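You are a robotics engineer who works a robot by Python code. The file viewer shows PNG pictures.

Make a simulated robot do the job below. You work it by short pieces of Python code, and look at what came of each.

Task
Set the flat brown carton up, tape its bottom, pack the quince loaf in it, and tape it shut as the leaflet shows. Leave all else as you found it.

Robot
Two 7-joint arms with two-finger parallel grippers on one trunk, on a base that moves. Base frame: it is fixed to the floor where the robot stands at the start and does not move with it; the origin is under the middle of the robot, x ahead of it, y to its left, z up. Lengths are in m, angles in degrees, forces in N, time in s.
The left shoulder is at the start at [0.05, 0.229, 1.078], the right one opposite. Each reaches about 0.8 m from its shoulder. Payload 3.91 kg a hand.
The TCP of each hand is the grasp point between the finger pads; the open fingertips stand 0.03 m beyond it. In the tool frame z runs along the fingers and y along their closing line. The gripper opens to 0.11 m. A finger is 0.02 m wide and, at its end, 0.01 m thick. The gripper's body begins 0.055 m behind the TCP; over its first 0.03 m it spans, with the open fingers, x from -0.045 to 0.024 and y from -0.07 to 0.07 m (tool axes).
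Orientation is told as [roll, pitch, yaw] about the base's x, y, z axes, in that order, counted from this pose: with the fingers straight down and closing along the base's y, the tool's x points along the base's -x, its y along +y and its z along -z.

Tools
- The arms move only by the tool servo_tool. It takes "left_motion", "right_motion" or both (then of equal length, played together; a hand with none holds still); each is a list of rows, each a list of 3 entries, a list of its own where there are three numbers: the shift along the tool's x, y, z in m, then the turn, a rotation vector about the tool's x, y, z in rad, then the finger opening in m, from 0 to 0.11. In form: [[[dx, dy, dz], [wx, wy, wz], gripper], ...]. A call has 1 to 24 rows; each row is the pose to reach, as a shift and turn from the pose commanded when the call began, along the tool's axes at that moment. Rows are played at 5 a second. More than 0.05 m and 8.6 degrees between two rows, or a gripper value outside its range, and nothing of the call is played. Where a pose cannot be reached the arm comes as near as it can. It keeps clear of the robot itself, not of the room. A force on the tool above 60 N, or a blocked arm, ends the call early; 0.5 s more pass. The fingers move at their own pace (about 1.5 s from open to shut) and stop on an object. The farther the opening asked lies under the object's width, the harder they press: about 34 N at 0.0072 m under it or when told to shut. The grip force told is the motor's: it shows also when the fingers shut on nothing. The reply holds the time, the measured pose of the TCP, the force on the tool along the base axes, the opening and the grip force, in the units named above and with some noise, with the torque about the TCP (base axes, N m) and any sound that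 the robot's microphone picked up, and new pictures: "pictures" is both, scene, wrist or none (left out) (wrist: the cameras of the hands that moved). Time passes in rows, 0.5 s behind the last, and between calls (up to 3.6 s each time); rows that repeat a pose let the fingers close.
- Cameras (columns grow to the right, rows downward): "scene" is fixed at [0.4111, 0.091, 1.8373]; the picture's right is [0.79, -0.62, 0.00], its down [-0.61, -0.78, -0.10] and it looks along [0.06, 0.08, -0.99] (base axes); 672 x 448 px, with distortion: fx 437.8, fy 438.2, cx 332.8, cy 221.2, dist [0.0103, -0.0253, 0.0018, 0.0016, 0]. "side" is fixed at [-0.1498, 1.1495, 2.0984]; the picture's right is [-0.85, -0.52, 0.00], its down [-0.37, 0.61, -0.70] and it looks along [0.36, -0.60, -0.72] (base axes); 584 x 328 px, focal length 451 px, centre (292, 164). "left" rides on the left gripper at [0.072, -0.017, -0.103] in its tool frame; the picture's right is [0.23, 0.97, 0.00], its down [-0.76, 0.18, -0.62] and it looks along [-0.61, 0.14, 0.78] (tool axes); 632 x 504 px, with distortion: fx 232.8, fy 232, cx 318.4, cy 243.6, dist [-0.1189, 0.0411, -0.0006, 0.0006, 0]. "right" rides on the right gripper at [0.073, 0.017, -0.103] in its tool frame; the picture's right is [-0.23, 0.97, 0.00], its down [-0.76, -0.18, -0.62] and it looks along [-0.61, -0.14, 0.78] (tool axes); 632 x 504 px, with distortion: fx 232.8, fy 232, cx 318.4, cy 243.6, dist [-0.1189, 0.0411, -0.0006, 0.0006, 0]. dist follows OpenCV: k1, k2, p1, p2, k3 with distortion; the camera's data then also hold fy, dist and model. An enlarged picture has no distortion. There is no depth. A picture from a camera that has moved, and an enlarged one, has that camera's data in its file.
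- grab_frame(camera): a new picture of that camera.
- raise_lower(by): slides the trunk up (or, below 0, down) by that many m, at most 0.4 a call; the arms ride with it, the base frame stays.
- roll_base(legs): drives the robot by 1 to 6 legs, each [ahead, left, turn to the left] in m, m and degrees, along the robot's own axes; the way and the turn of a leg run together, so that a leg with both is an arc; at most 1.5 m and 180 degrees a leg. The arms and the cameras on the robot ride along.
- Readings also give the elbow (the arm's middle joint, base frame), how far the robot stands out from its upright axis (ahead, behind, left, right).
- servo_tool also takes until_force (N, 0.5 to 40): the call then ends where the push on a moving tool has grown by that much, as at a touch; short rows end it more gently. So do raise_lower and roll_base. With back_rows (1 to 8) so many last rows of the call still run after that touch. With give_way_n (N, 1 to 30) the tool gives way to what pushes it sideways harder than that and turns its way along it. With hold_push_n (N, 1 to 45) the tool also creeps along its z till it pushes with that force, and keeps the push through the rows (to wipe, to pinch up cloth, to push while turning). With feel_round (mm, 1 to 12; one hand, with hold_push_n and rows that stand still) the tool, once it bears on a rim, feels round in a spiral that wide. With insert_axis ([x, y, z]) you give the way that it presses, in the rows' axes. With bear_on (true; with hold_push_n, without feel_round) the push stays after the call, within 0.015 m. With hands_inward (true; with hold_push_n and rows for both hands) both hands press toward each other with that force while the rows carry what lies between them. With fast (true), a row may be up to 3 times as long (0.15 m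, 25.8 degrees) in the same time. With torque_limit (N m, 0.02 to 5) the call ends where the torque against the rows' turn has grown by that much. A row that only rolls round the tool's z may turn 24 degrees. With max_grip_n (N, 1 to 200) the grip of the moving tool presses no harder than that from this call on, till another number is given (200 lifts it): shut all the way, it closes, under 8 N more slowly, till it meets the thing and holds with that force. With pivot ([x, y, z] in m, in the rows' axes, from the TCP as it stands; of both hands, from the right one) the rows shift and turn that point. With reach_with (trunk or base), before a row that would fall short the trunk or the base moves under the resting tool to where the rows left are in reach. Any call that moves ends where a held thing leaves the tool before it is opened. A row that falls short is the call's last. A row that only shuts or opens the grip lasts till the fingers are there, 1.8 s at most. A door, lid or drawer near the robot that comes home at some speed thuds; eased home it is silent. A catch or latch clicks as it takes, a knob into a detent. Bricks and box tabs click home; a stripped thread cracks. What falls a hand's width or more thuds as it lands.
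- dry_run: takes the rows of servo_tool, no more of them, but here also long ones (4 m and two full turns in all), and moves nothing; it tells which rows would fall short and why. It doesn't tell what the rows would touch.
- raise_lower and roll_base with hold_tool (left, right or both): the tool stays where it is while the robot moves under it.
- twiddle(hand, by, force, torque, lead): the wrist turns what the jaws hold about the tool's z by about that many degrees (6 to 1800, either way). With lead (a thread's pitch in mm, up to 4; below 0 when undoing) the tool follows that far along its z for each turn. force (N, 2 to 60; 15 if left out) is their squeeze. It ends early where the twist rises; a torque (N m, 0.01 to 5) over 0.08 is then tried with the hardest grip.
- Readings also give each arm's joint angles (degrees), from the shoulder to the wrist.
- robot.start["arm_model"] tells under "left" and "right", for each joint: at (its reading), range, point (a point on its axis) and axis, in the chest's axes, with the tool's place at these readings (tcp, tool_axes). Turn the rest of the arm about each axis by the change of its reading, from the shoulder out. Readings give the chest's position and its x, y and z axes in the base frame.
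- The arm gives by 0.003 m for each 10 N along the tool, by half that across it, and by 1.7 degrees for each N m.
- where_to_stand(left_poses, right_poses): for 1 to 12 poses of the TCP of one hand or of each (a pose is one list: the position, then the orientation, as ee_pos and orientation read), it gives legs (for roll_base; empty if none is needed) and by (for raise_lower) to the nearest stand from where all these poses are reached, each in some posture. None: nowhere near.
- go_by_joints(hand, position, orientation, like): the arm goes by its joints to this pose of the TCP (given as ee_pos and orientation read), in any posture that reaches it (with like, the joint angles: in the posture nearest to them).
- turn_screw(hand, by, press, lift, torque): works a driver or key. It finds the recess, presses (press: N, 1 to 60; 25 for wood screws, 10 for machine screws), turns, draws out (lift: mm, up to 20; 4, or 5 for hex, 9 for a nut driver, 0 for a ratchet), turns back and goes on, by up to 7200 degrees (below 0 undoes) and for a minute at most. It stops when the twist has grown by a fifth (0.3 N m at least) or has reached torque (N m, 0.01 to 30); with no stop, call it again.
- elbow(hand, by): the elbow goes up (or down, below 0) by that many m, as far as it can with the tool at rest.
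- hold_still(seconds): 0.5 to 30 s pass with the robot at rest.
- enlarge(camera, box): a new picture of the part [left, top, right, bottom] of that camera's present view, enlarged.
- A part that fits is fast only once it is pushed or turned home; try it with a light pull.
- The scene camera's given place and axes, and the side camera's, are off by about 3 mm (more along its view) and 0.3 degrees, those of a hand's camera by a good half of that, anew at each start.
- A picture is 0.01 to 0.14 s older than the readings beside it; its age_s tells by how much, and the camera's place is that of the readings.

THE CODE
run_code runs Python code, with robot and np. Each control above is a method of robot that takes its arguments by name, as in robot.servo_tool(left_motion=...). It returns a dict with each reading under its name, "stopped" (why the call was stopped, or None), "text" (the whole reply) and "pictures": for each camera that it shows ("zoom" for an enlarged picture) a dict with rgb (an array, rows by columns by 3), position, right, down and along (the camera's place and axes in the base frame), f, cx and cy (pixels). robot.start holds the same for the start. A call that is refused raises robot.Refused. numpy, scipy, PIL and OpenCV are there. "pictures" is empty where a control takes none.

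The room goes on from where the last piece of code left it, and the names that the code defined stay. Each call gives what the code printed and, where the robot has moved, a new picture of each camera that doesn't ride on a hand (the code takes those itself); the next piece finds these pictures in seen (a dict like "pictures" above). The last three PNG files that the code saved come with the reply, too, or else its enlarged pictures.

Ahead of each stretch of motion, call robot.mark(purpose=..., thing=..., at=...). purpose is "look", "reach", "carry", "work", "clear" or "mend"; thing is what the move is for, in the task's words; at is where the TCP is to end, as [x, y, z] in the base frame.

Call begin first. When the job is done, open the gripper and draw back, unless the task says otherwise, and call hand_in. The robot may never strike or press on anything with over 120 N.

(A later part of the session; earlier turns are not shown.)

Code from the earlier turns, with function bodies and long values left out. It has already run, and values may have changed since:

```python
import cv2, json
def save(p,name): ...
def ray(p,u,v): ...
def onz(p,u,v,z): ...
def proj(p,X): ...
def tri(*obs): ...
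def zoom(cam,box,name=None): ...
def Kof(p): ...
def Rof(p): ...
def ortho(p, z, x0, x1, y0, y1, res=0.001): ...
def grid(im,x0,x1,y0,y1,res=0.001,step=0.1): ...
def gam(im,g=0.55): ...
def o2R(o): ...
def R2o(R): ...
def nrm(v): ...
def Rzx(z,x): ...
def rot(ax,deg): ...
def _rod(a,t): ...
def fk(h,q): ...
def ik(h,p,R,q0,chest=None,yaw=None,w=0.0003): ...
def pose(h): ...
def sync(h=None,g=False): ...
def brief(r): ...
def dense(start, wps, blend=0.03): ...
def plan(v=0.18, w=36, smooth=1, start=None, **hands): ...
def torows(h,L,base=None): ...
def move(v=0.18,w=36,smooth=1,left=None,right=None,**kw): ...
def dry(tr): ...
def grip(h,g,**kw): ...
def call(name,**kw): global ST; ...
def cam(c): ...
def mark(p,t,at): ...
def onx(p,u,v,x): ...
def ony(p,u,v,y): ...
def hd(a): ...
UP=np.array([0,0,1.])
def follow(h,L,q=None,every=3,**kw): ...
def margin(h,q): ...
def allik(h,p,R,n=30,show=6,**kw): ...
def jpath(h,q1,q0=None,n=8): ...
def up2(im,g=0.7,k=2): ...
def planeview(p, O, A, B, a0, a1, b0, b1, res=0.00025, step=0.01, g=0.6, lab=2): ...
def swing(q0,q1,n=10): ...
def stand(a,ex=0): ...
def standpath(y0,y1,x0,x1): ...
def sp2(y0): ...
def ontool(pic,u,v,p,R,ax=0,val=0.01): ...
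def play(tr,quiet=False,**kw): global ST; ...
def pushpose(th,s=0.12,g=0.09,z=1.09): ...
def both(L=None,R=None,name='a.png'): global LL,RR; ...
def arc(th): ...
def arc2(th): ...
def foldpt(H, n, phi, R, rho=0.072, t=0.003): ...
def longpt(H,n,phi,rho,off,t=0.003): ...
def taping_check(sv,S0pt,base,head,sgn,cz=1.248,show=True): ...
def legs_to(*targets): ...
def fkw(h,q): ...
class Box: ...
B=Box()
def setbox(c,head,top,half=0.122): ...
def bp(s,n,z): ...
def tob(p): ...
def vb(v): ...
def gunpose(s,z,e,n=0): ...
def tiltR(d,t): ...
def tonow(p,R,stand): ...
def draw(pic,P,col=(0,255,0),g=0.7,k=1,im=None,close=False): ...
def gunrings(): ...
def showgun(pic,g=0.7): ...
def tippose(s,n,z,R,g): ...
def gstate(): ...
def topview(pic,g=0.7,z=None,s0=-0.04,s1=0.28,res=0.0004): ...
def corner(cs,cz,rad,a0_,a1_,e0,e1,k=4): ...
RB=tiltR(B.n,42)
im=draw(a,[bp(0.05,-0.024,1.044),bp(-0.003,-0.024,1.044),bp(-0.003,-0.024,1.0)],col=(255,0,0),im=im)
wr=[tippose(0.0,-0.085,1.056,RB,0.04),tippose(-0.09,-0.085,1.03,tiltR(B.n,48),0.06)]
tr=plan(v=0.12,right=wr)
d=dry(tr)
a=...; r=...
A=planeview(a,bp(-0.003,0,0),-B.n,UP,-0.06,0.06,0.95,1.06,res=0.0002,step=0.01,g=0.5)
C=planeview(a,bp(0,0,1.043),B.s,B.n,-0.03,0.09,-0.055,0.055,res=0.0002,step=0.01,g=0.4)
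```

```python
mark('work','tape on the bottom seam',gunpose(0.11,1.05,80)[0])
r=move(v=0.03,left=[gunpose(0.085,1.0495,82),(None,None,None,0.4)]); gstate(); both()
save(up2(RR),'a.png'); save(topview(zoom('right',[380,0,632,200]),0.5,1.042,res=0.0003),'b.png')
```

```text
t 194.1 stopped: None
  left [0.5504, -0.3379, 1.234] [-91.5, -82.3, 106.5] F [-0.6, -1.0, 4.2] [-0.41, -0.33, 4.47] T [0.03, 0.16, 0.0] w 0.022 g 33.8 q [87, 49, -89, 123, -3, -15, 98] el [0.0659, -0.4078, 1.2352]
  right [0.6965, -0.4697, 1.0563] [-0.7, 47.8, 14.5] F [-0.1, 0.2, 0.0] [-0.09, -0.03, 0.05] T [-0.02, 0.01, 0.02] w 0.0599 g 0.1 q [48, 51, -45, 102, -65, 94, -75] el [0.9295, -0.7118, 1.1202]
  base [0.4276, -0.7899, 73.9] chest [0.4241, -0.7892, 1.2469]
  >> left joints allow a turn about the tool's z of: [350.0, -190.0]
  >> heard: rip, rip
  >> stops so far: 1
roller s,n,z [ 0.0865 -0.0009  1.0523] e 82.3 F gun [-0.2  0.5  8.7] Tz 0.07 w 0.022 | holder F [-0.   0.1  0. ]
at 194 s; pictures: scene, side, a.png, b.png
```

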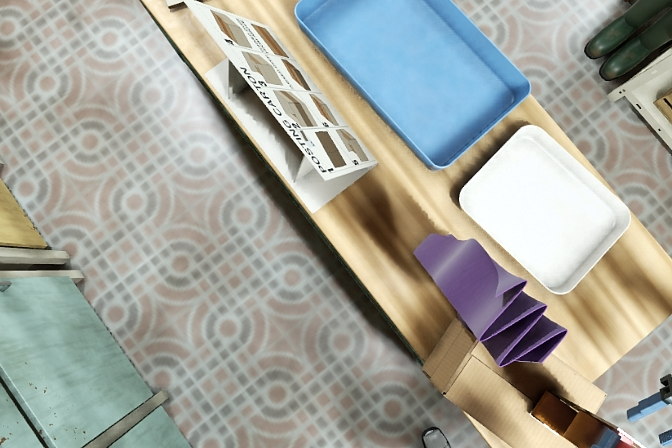

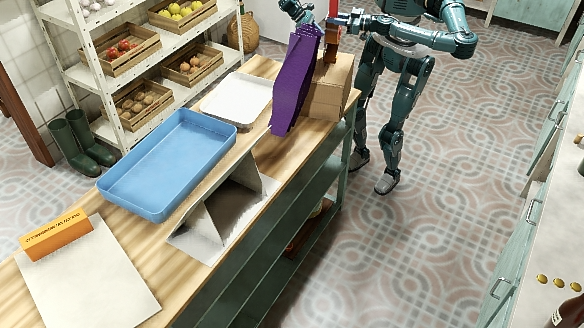

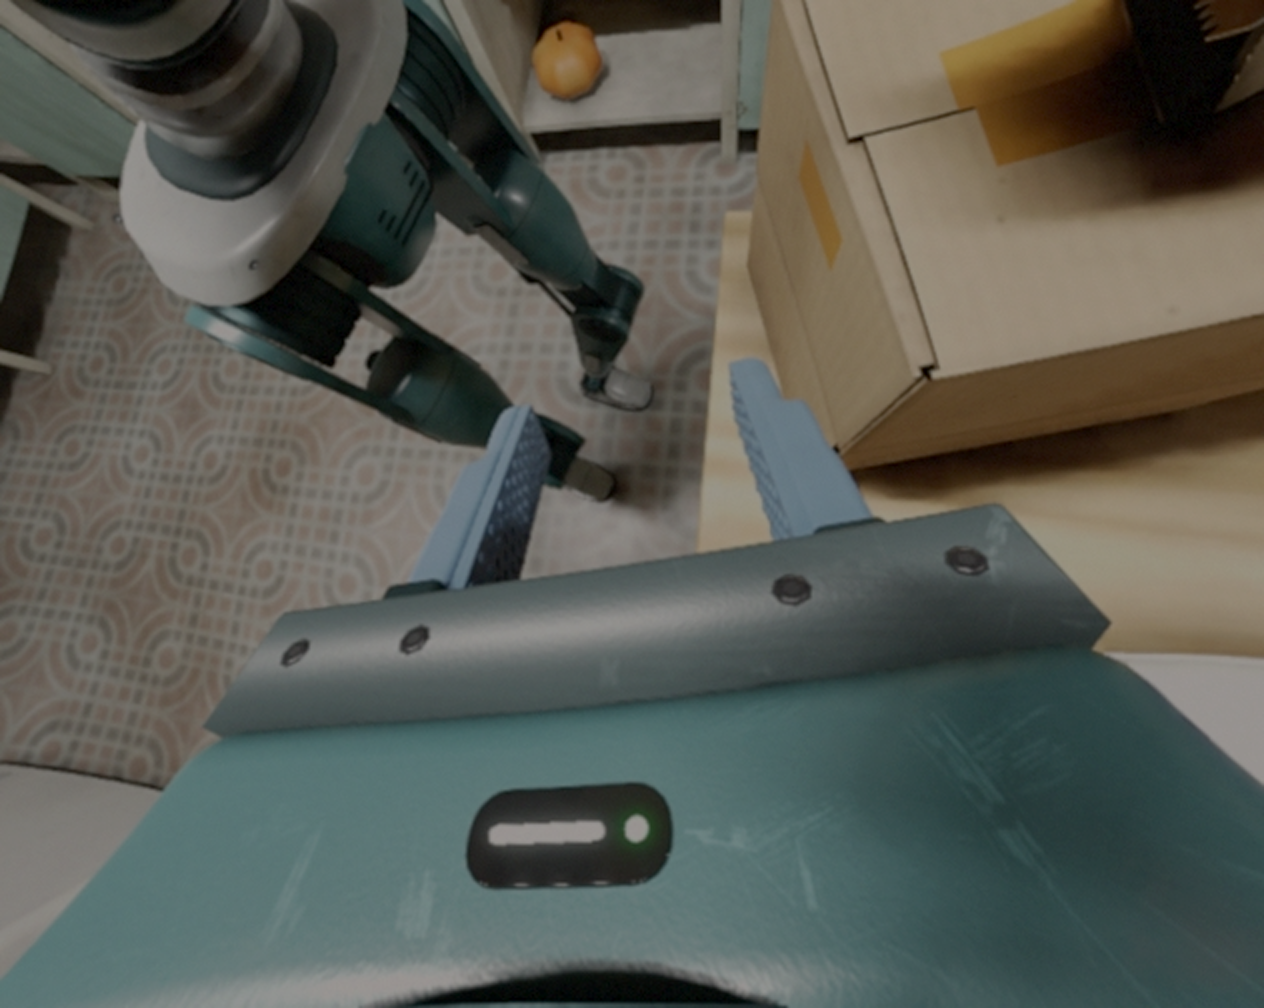

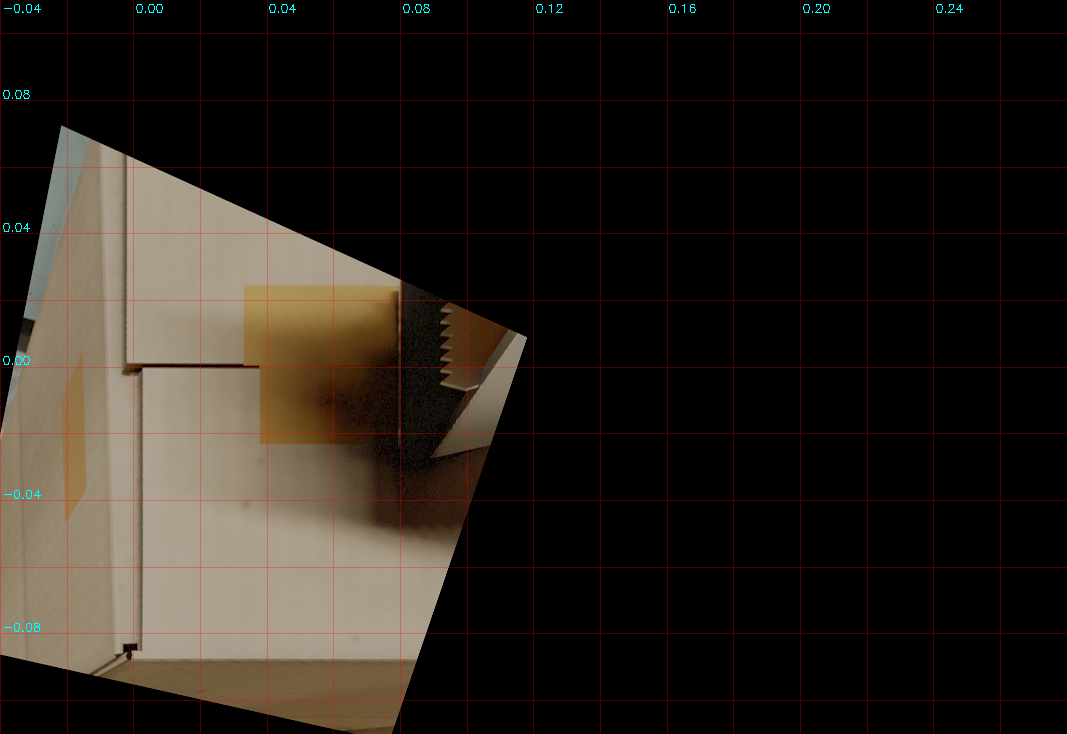

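```python
c=bp(0.1165,0.0,0); setbox(c,105.2,1.042,0.1222)
wr=[tippose(-0.04,-0.085,1.062,RB,0.04),tippose(0.05,-0.074,1.06,RB,0.04),(*tippose(0.055,-0.074,1.031,RB,0.04),0.8)]
mark('mend','tape on the bottom seam',gunpose(-0.012,0.99,88)[0])
r=move(v=0.1,right=wr,quiet=True); gstate()
r=move(v=0.03,left=[gunpose(0.088,1.072,84)]); gstate(); both(); save(up2(RR),'a.png'); save(zoom('side',[300,20,380,80]),'b.png')
```

```text
roller s,n,z [ 0.0916 -0.001   1.0534] e 82.6 F gun [ 0.2 -0.6  6.7] Tz 0.32 w 0.022 | holder F [-4.5  0.2 18.7]
t 199.0 stopped: None
  left [0.5536, -0.3464, 1.2535] [-88.5, -84.0, 103.6] F [0.2, -0.3, -3.9]  T [0.1, 0.08, -0.03] w 0.022 g 34.0 q [94, 48, -93, 124, -2, -17, 100] el [0.0708, -0.4051, 1.2569]
  right [0.6491, -0.3416, 1.0664] [-0.2, 42.3, 15.0] F [1.9, -6.5, 18.5]  T [-0.17, 0.21, -0.04] w 0.0396 g 0.0 q [65, 27, -53, 74, -77, 99, -76] el [0.8527, -0.5854, 1.1373]
  base [0.4276, -0.7899, 73.9] chest [0.4245, -0.7913, 1.2466]
  >> left joints allow a turn about the tool's z of: [350.0, -190.0]
  >> stops so far: 1
roller s,n,z [ 0.0886 -0.0006  1.0721] e 84.0 F gun [-0.3 -0.1  0.3] Tz 0.12 w 0.022 | holder F [-6.8 -0.1 18.5]
at 199 s; pictures: scene, side, a.png, b.png
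```

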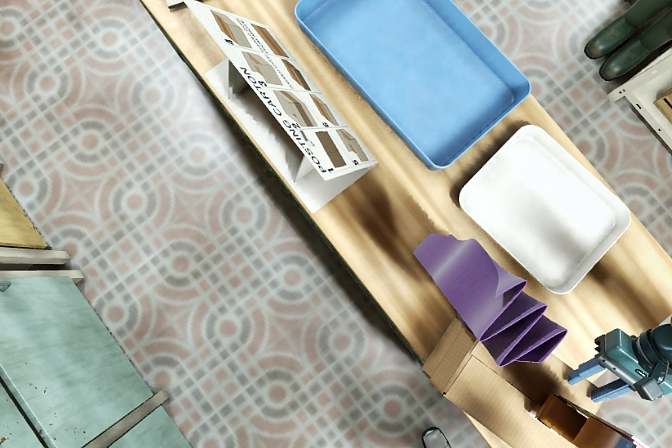

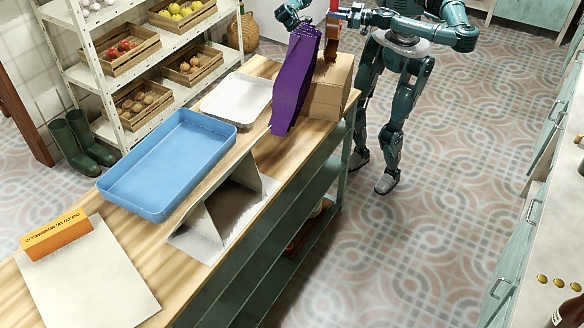

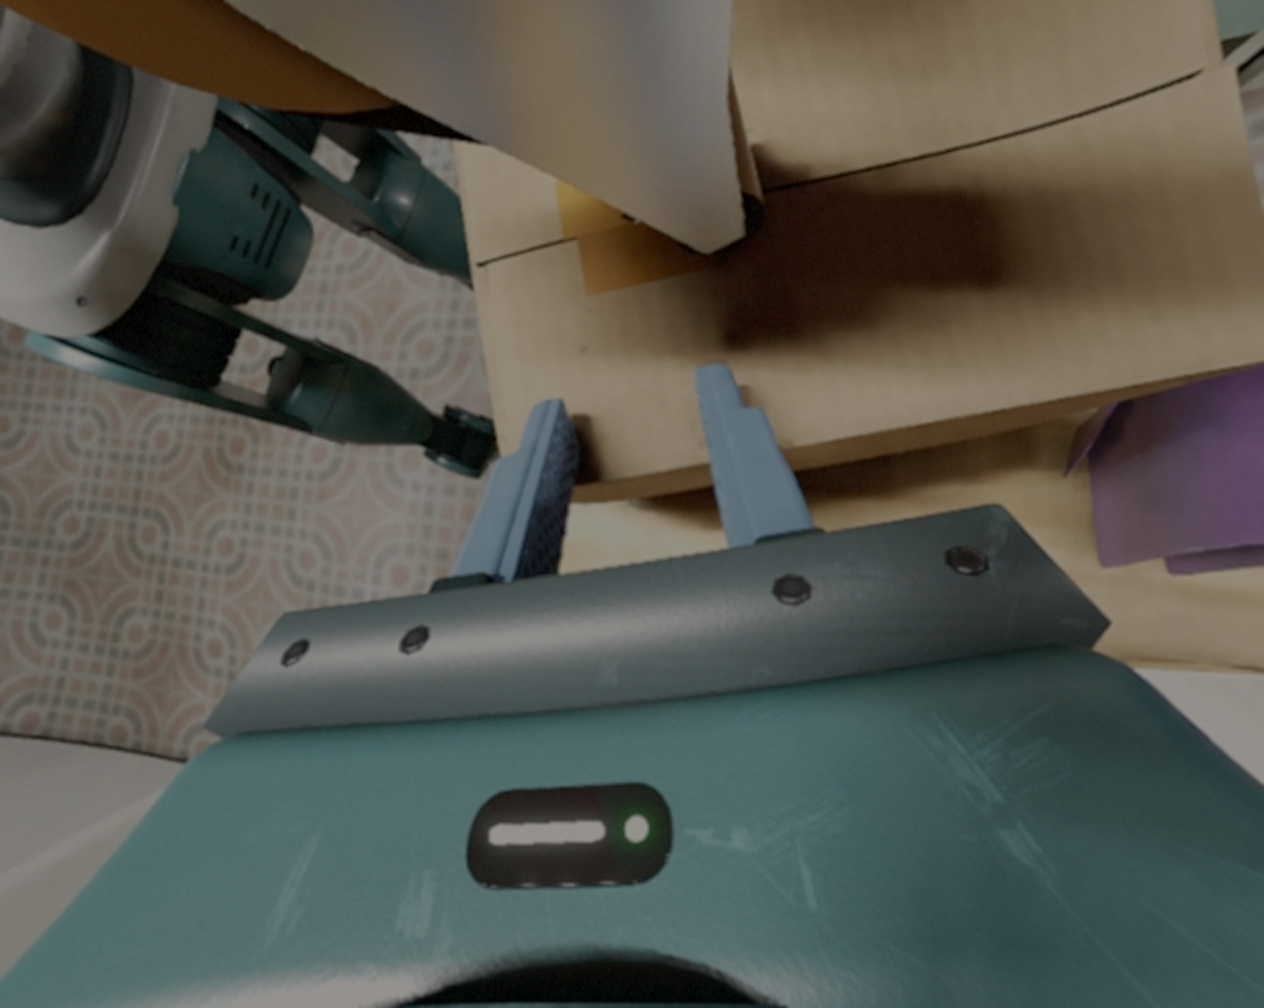

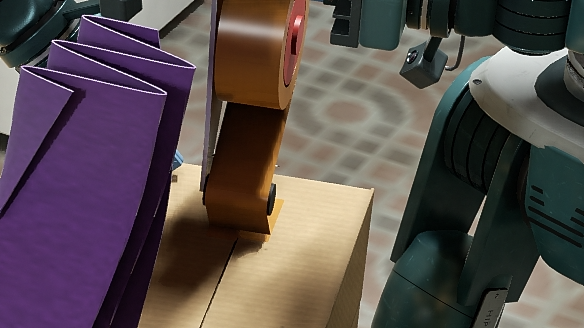

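```python
hb=tippose(0.0505,-0.074,1.0315,RB,0.04)
r=move(v=0.05,left=[gunpose(0.075,1.11,86)],right=[hb]); gstate(); both(); save(up2(RR),'a.png'); save(zoom('side',[300,15,380,75]),'b.png'); save(gam(zoom('scene',[510,363,638,448])['rgb'],0.7),'c.png')
```

```text
t 200.7 stopped: None
  left [0.5582, -0.3639, 1.2904] [-92.1, -86.1, 107.5] F [0.4, 0.3, -3.6]  T [0.08, 0.07, -0.01] w 0.022 g 34.0 q [103, 47, -95, 126, 6, -20, 98] el [0.0738, -0.4066, 1.2926]
  right [0.6491, -0.3419, 1.0665] [0.3, 42.1, 15.3] F [-1.4, 2.6, 16.6]  T [-0.05, 0.2, 0.03] w 0.0396 g 0.0 q [64, 27, -53, 75, -77, 98, -76] el [0.8539, -0.5876, 1.1353]
  base [0.4276, -0.7899, 73.9] chest [0.4255, -0.7885, 1.2457]
  >> left joints allow a turn about the tool's z of: [350.0, -190.0]
  >> right joints allow a turn about the tool's z of: [250.0, -90.0]
  >> stops so far: 1
roller s,n,z [ 0.0771 -0.0013  1.1097] e 86.1 F gun [ 0.2 -0.5  0.6] Tz 0.1 w 0.022 | holder F [ 2.9  0.7 16.6]
at 201 s; pictures: scene, side, a.png, b.png, c.png
```

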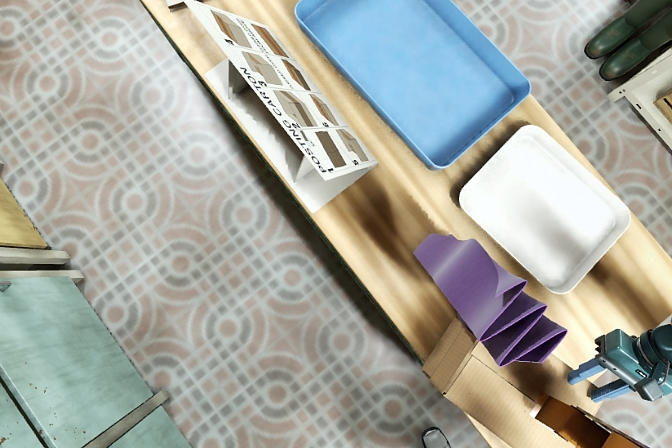

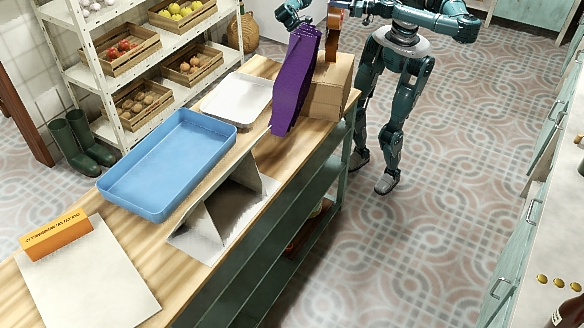

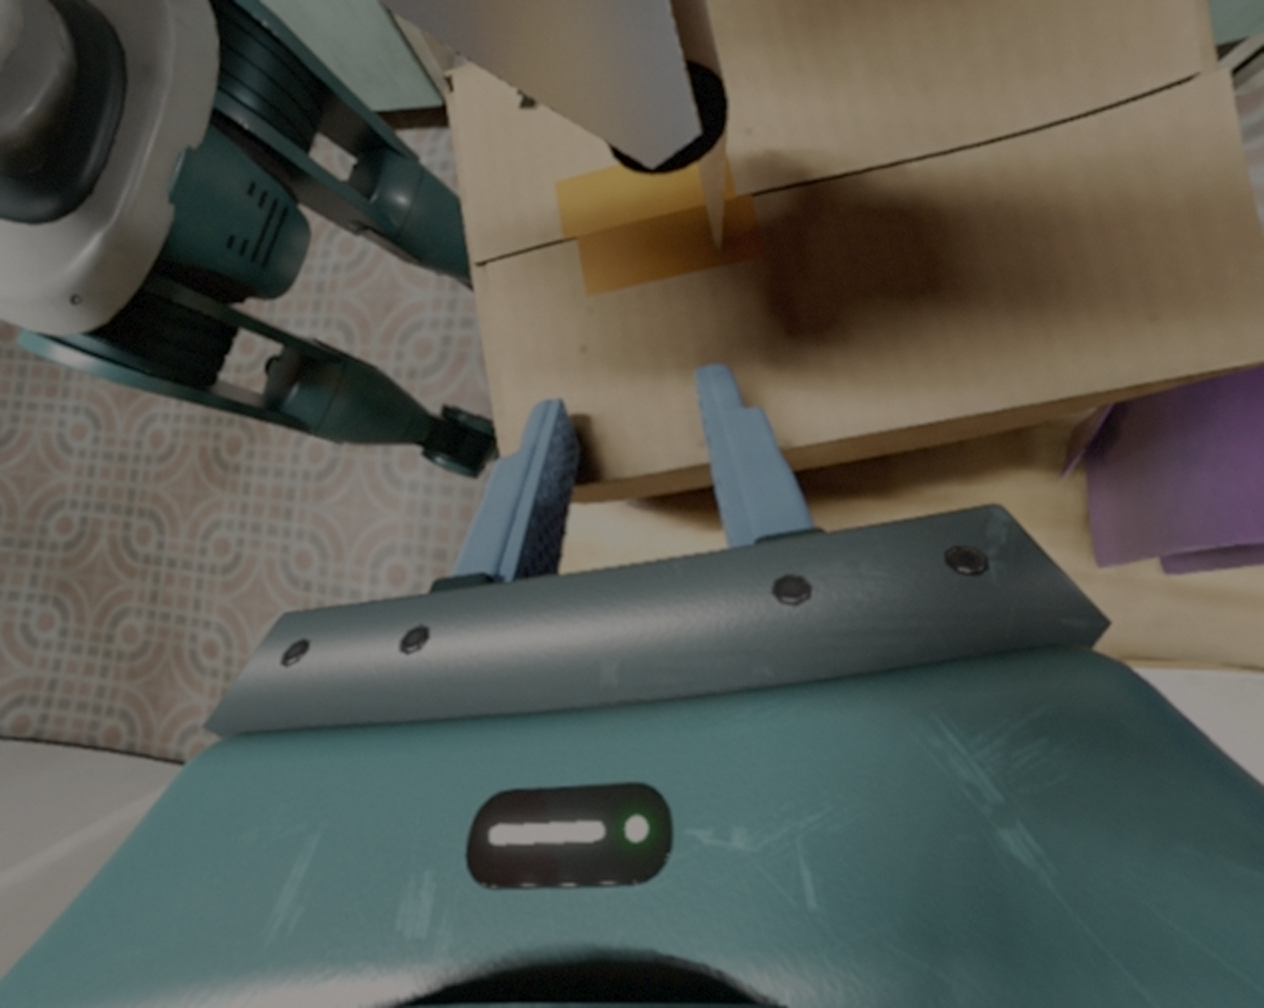

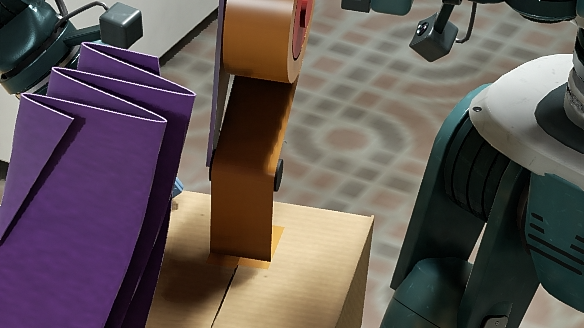

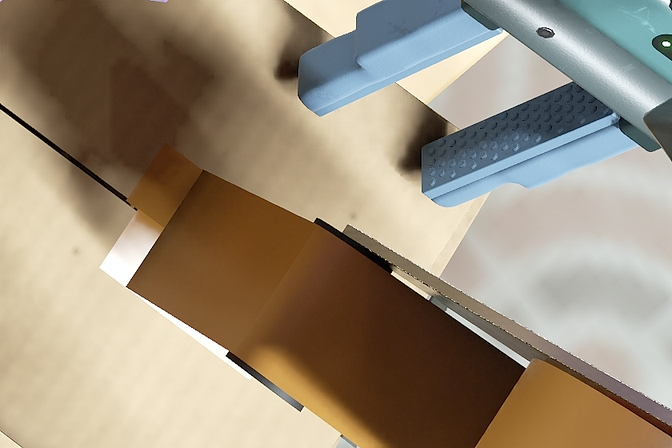

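```python
tr=plan(v=0.1,left=[gunpose(-0.02,1.085,84),gunpose(-0.026,1.05,82),gunpose(-0.022,0.989,85),(*gunpose(-0.003,0.989,86),0.9),(None,None,None,0.4)]); d=dry(tr)
if 'every row' in d['text']:
    r=play(tr); gstate(); both(); save(zoom('side',[300,15,380,75]),'b.png')
```

```text
17 rows; every row is in reach
t 204.2 stopped: None
  left [0.5786, -0.4423, 1.1687] [-90.5, -84.1, 105.5] F [0.9, -5.4, -4.4] [0.79, -5.13, -3.57] T [-0.81, -0.18, 0.05] w 0.022 g 34.3 q [78, 39, -98, 135, -22, -38, 102] el [0.1094, -0.3914, 1.1947]
  right [0.6494, -0.3419, 1.0665] [0.4, 42.1, 15.1] F [-1.2, 4.3, 16.5] [-1.51, 4.02, 16.2] T [-0.03, 0.21, -0.14] w 0.0396 g 0.0 q [64, 27, -53, 75, -77, 98, -76] el [0.8526, -0.5884, 1.1374]
  base [0.4276, -0.7899, 73.9] chest [0.4251, -0.7888, 1.2486]
  >> left joints allow a turn about the tool's z of: [330.0, -180.0]
  >> heard: snap
  >> stops so far: 1
roller s,n,z [-0.0102 -0.0003  0.9874] e 84.1 F gun [-5.2  0.6  0.6] Tz -0.83 w 0.022 | holder F [ 4.3  0.4 16.2]
at 204 s; pictures: scene, side, a.png, b.png
```

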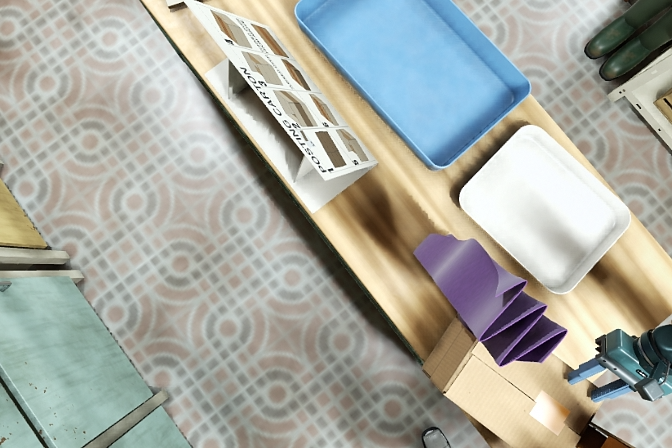

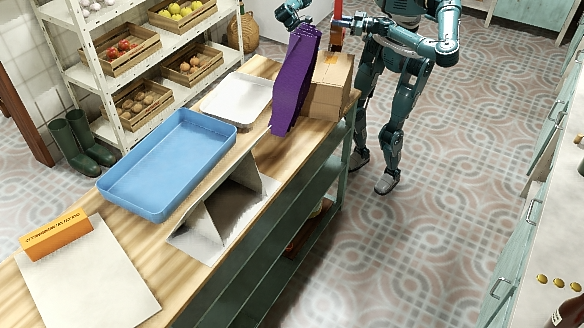

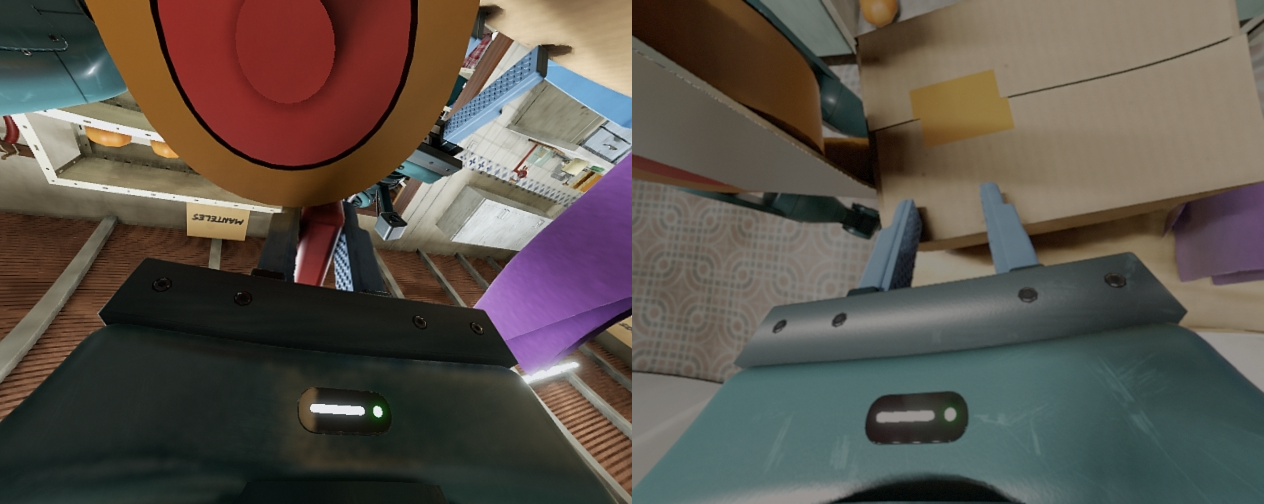

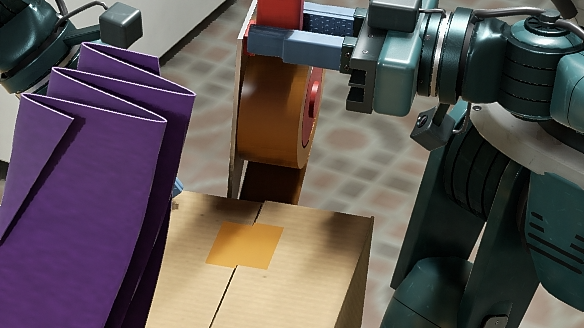

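```python
def heard(r): return [l for l in r['text'].split('\n') if l.startswith('heard')]
mark('work','tape on the bottom seam',gunpose(0.256,0.99,30)[0])
r=move(v=0.02,left=[gunpose(0.000,0.991,86.5),(None,None,None,0.4)],quiet=True); gstate(); print(heard(r))
r=move(v=0.025,left=[gunpose(0.000,1.011,86.5),(None,None,None,0.2)],quiet=True); gstate(); print(heard(r))
r=move(v=0.025,left=[gunpose(0.000,1.031,86.5),(None,None,None,0.2)],quiet=True); gstate(); print(heard(r)); both()
```

```text
roller s,n,z [-0.0076 -0.0012  0.9901] e 84.4 F gun [-6.4 -0.3  0.3] Tz -1.05 w 0.0217 | holder F [ 4.2 -0.1 16.2]
[]
roller s,n,z [-0.0061 -0.0009  1.0089] e 84.6 F gun [-5.3 -0.6 -0.7] Tz -0.94 w 0.0217 | holder F [ 5.5  0.4 16.6]
['heard: rip']
roller s,n,z [-0.0073 -0.0004  1.0296] e 84.5 F gun [-5.5 -0.6 -0.7] Tz -0.94 w 0.0217 | holder F [ 4.6  0.4 16.2]
['heard: rip']
at 208 s; pictures: scene, side, a.png
```

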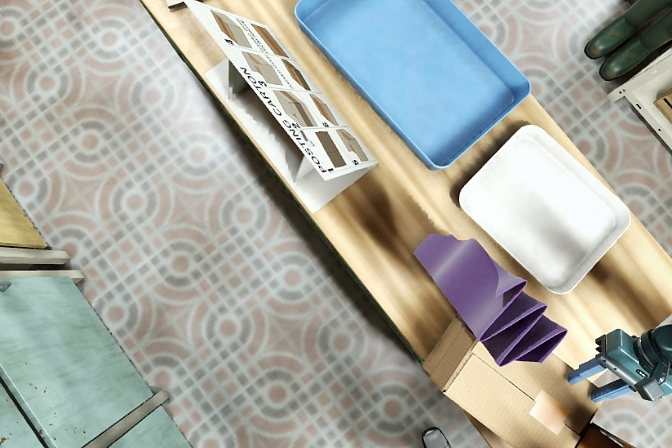

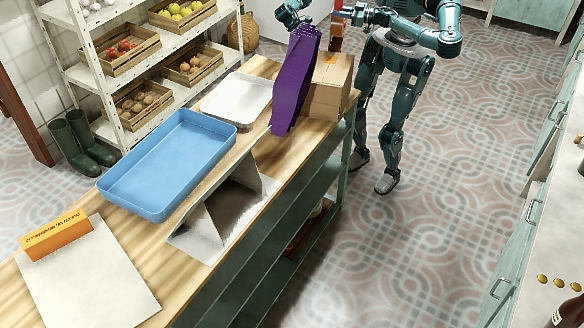

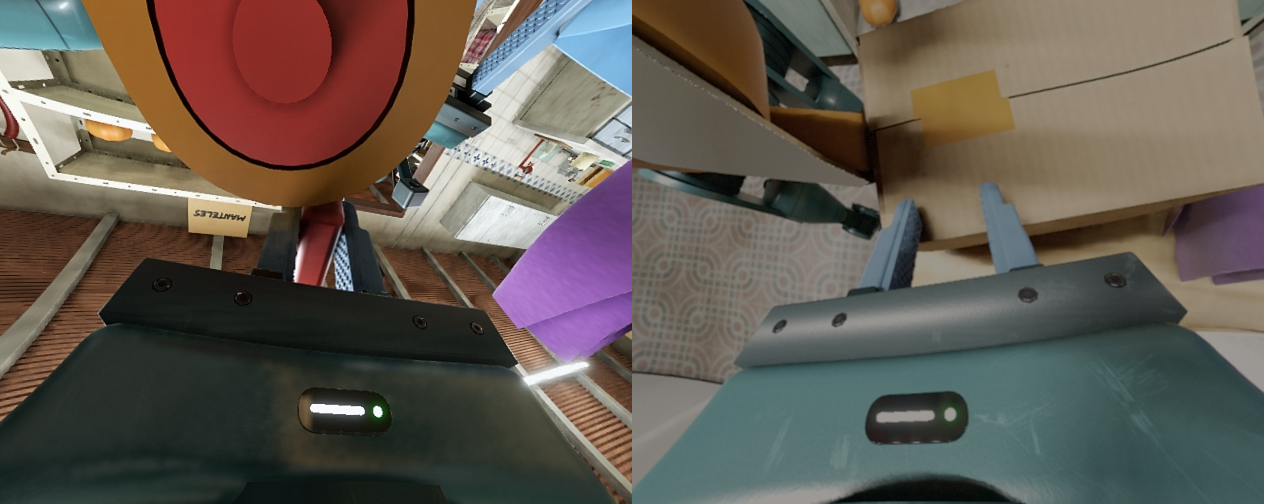

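```python
wl=[gunpose(0.000,1.040,86.5),gunpose(0.002,1.0465,86),gunpose(0.007,1.0495,85),gunpose(0.03,1.0497,83),gunpose(0.125,1.0497,65),(None,None,None,0.2)]
full=plan(v=0.04,left=wl+[gunpose(0.238,1.047,36),gunpose(0.248,1.035,35),gunpose(0.248,0.985,35),gunpose(0.256,0.975,55)]); dry(full); follow('left',full['left'],every=5)
r=move(v=0.04,left=wl,quiet=True); gstate(); print(heard(r)); both(); save(up2(RR),'a.png')
```

```text
68 rows; every row is in reach
0 [ 0.578 -0.44   1.215] [ 89  39 -97 137 -11 -39 100] 0.0 0.0 [ 0.113 -0.386  1.24 ]
5 [ 0.57  -0.411  1.231] [ 91  43 -95 134  -8 -32 103] 0.0 0.0 [ 0.094 -0.393  1.25 ]
10 [ 0.56  -0.372  1.23 ] [ 89  47 -93 129  -8 -23 106] 0.0 0.0 [ 0.077 -0.402  1.243]
15 [ 0.549 -0.334  1.229] [ 87  49 -90 122  -7 -15 109] 0.0 0.0 [ 0.066 -0.408  1.235]
20 [ 0.539 -0.296  1.228] [ 85  50 -88 115  -6  -7 112] 0.0 0.0 [ 0.062 -0.41   1.23 ]
25 [ 0.528 -0.257  1.226] [ 84  50 -87 108  -3   1 114] 0.0 0.0 [ 0.062 -0.41   1.228]
30 [ 0.52  -0.227  1.22 ] [ 83  49 -86 101  -2   7 116] 0.0 0.0 [ 0.066 -0.408  1.223]
35 [ 0.51 -0.19  1.21] [ 82  47 -86  92   1  14 119] 0.0 0.0 [ 0.075 -0.404  1.22 ]
40 [ 0.5   -0.153  1.201] [ 83  44 -87  82   3  22 122] 0.0 0.0 [ 0.088 -0.397  1.219]
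45 [ 0.49  -0.115  1.192] [ 83  40 -89  70   5  30 127] 0.0 0.0 [ 0.108 -0.389  1.219]
50 [ 0.48  -0.078  1.182] [ 83  35 -90  55   6  39 132] 0.0 0.0 [ 0.136 -0.38   1.217]
55 [ 0.474 -0.056  1.156] [ 81  29 -90  42   7  47 132] 0.0 0.0 [ 0.166 -0.375  1.204]
60 [ 0.474 -0.056  1.118] [ 77  27 -89  37   8  49 128] 0.0 0.0 [ 0.177 -0.377  1.183]
65 [ 0.482 -0.088  1.135] [ 76  35 -86  56   5  38 114] 0.0 0.0 [ 0.135 -0.385  1.186]
67 [ 0.485 -0.098  1.141] [ 76  37 -85  61   4  36 111] 0.0 0.0 [ 0.126 -0.388  1.187]
roller s,n,z [ 0.1254 -0.0016  1.0525] e 64.6 F gun [-1.5 -0.7  7.4] Tz -0.28 w 0.0219 | holder F [ 4.3 -0.3 16.6]
['heard: rip, rip']
at 214 s; pictures: scene, side, a.png
```

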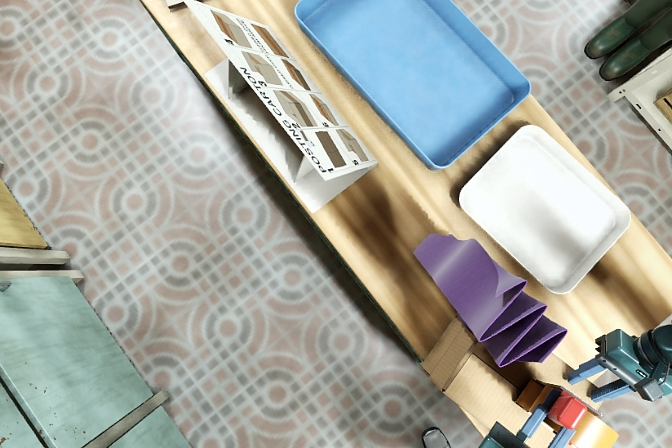

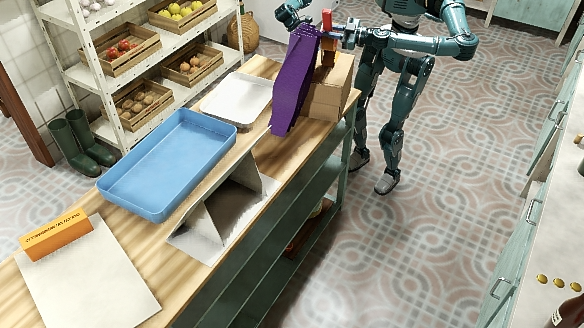

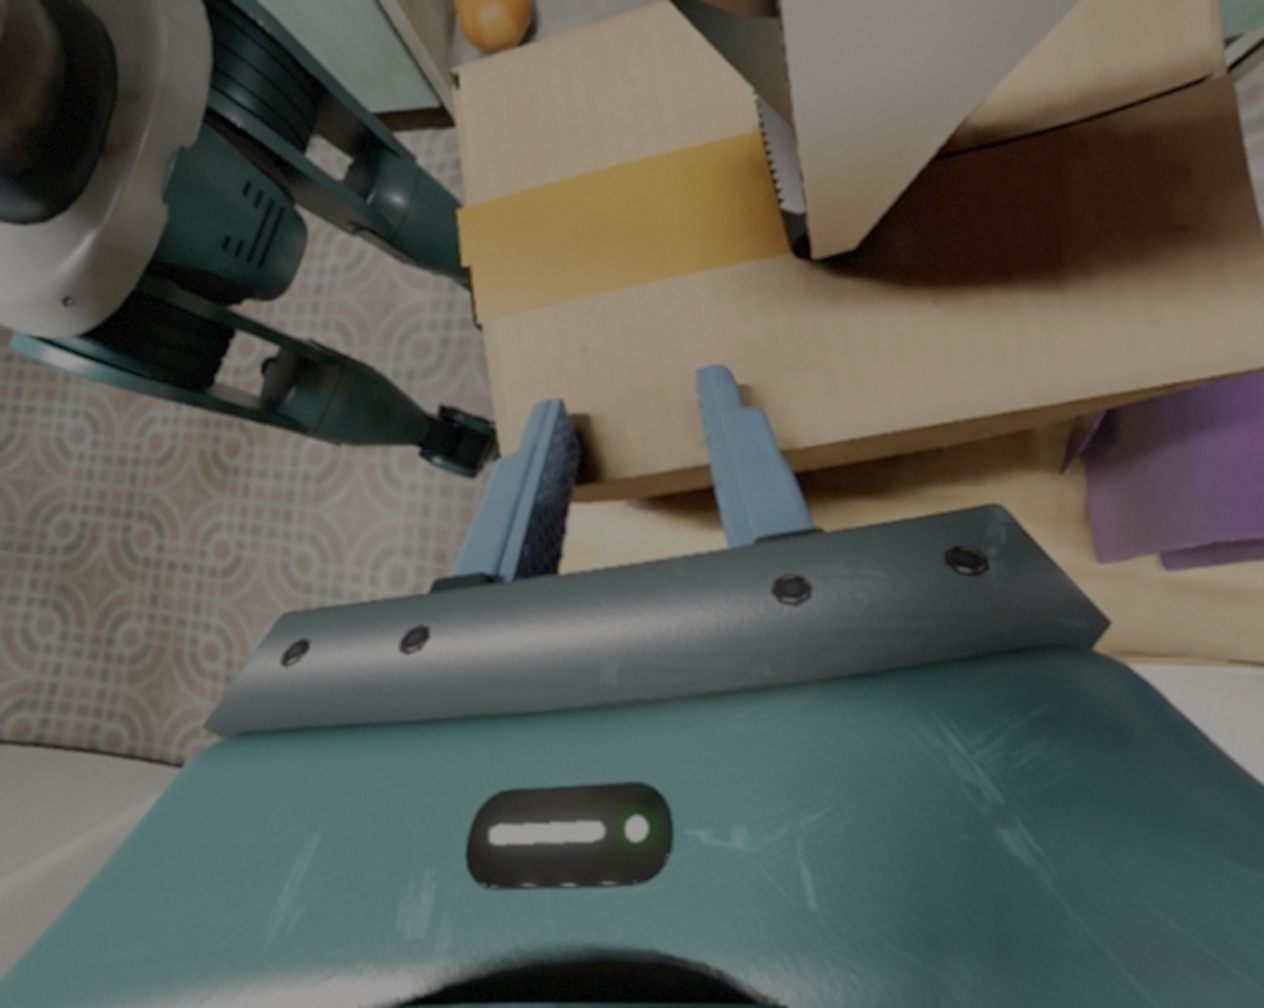

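```python
r=move(v=0.065,left=[gunpose(0.18,1.0478,52),gunpose(0.234,1.0455,38),(None,None,None,0.2)]); gstate(); both(); save(topview(RR,0.6,1.042,res=0.0003),'a.png'); save(zoom('side',[290,35,370,105]),'b.png')
```

```text
t 217.5 stopped: None
  left [0.4791, -0.0734, 1.1852] [-90.3, -36.8, 105.4] F [0.7, -0.7, 2.7]  T [-0.61, -0.17, 0.01] w 0.0219 g 33.6 q [83, 34, -90, 53, 5, 40, 134] el [0.142, -0.3796, 1.2158]
  right [0.6492, -0.3419, 1.0665] [0.3, 42.2, 15.0] F [-0.9, 3.3, 16.0]  T [-0.09, 0.19, -0.2] w 0.0396 g 0.0 q [64, 27, -53, 75, -77, 98, -76] el [0.8552, -0.5886, 1.1352]
  base [0.4276, -0.7899, 73.9] chest [0.4252, -0.7891, 1.2467]
  >> left joints allow a turn about the tool's z of: [330.0, -50.0]
  >> heard: rip, rip, rip
  >> stops so far: 1
roller s,n,z [ 0.2335 -0.0013  1.0507] e 36.8 F gun [-0.9 -0.5  6.9] Tz -0.63 w 0.0219 | holder F [ 3.4  0.  16. ]
at 218 s; pictures: scene, side, a.png, b.png
```

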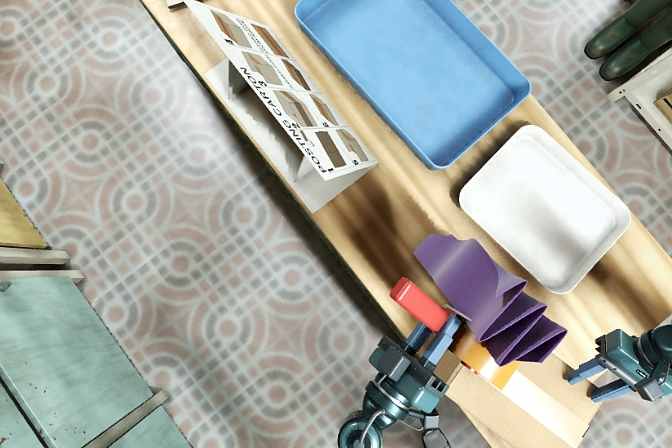

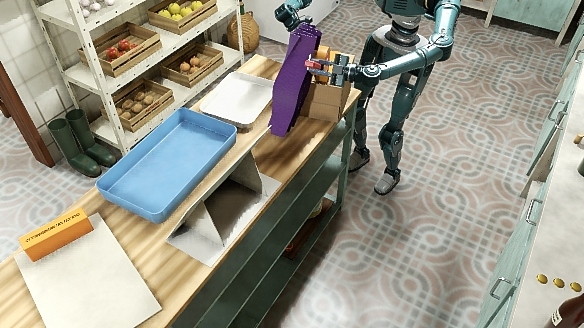

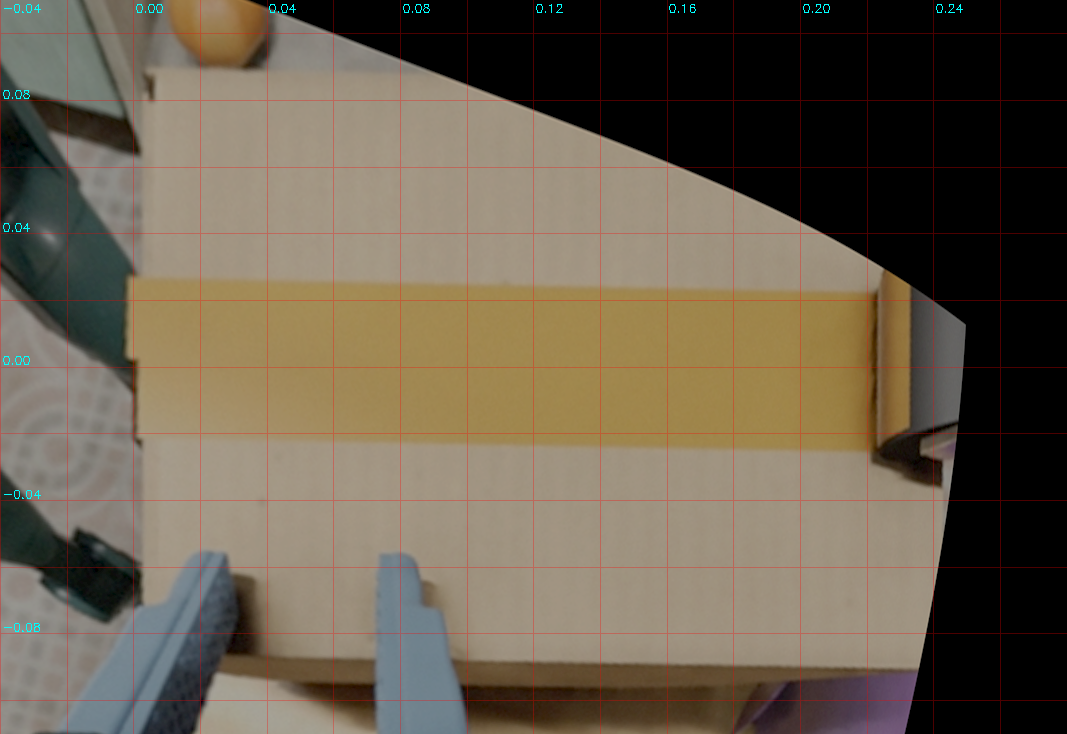

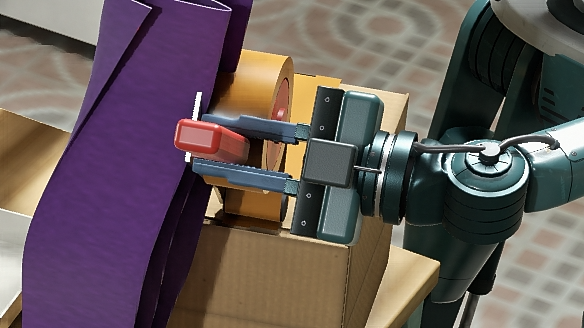

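```python
r=move(v=0.02,left=[gunpose(0.244,1.0455,36,-0.002),gunpose(0.2485,1.043,35,-0.002),gunpose(0.2495,1.033,35,-0.002),(None,None,None,0.4)],quiet=True); gstate(); print(heard(r)); both(); save(zoom('side',[290,35,370,105]),'b.png')
```

```text
roller s,n,z [ 0.2467 -0.0028  1.0446] e 32.9 F gun [ 1.4 -0.4 11.3] Tz -1.17 w 0.0229 | holder F [ 4.1 -0.  16.4]
[]
at 220 s; pictures: scene, side, a.png, b.png
```

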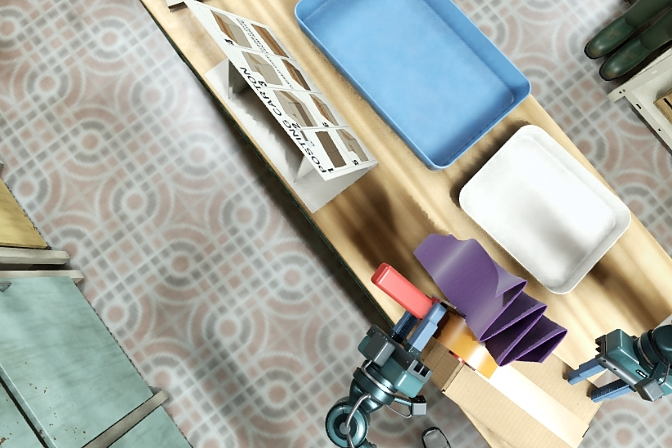

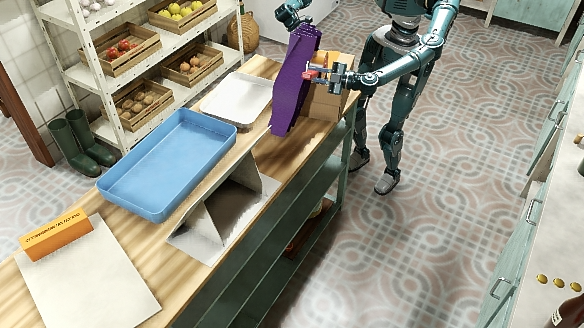

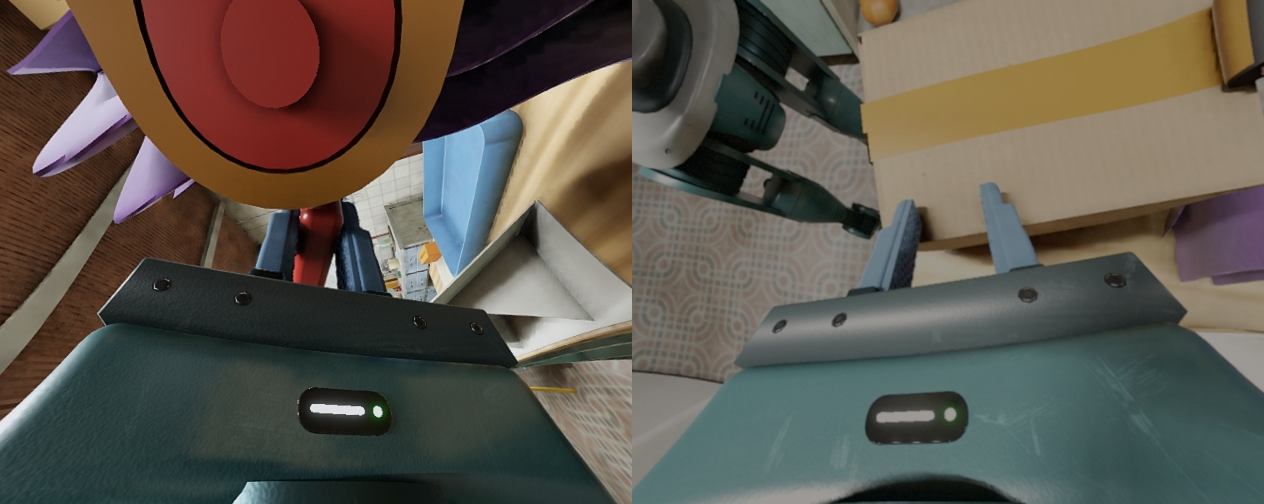

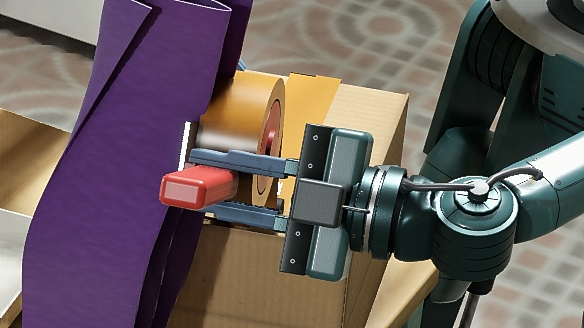

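```python
r=move(v=0.02,left=[gunpose(0.2545,1.0455,35,-0.002),gunpose(0.2575,1.043,35,-0.002),gunpose(0.2535,1.036,35,-0.002),(None,None,None,0.4)],quiet=True); gstate(); print(heard(r)); both(); save(zoom('side',[290,35,370,105]),'b.png')
```

```text
roller s,n,z [ 0.2611 -0.0025  1.031 ] e 36.8 F gun [4.6 0.2 0.6] Tz 0.83 w 0.022 | holder F [ 1.5  0.9 17.2]
['heard: rip']
at 222 s; pictures: scene, side, a.png, b.png
```

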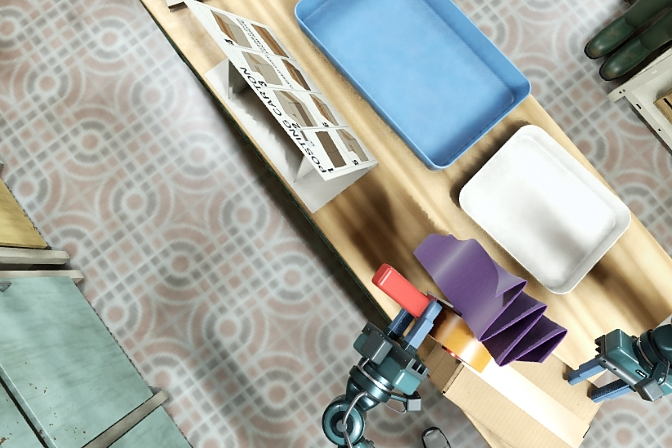

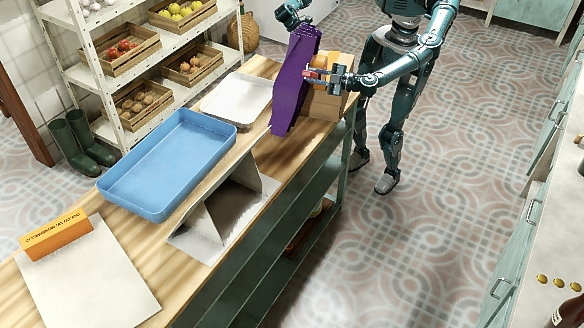

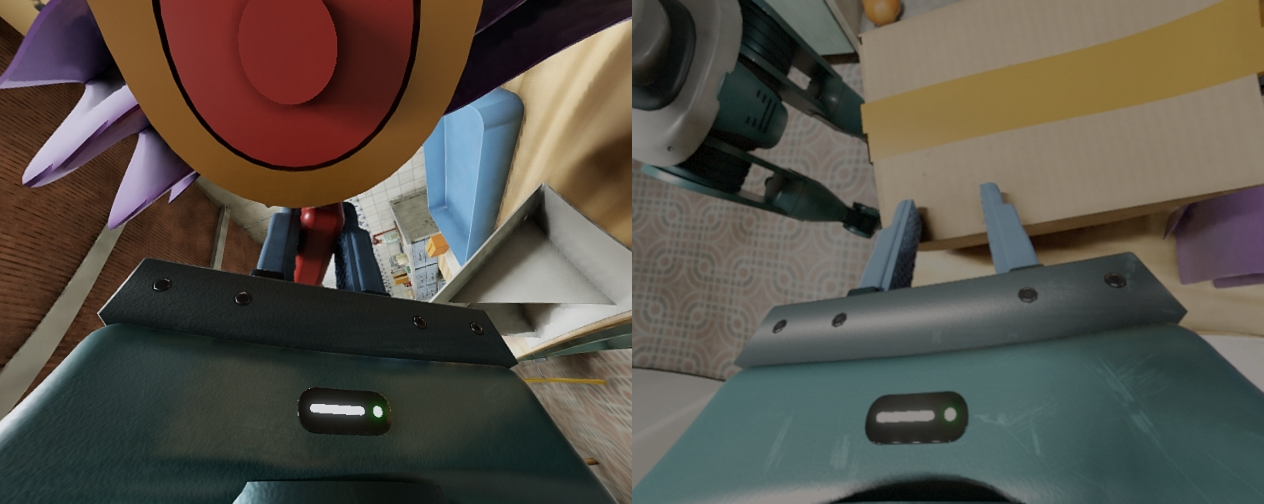

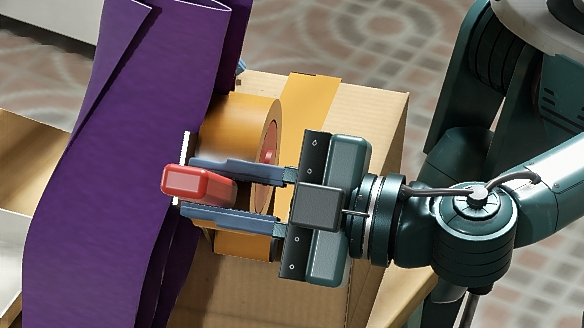

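```python
r=move(v=0.03,left=[gunpose(0.2525,1.013,34,-0.002)],quiet=True); gstate(); print(heard(r))
r=move(v=0.03,left=[gunpose(0.2525,0.992,34,-0.002)],quiet=True); gstate(); print(heard(r))
r=move(v=0.03,w=20,left=[gunpose(0.264,0.982,42,-0.002),gunpose(0.267,0.980,56,-0.002)],quiet=True); gstate(); print(heard(r))
both(); save(zoom('side',[290,45,360,115]),'b.png'); save(gam(zoom('scene',[390,300,502,400])['rgb'],0.7),'c.png')
```

```text
roller s,n,z [ 0.2619 -0.0017  1.0079] e 35.9 F gun [ 4.1 -0.6  0.3] Tz 0.87 w 0.022 | holder F [ 1.  -1.3 17.1]
['heard: rip']
roller s,n,z [ 0.2604 -0.002   0.9862] e 35.8 F gun [ 4.7  0.1 -0.6] Tz 0.91 w 0.022 | holder F [ 0.9  0.1 17.3]
['heard: rip']
roller s,n,z [ 0.2704 -0.0033  0.9808] e 56.2 F gun [0.2 0.6 0. ] Tz 0.21 w 0.022 | holder F [ 3.  -0.2 17.8]
[]
at 228 s; pictures: scene, side, a.png, b.png, c.png
```

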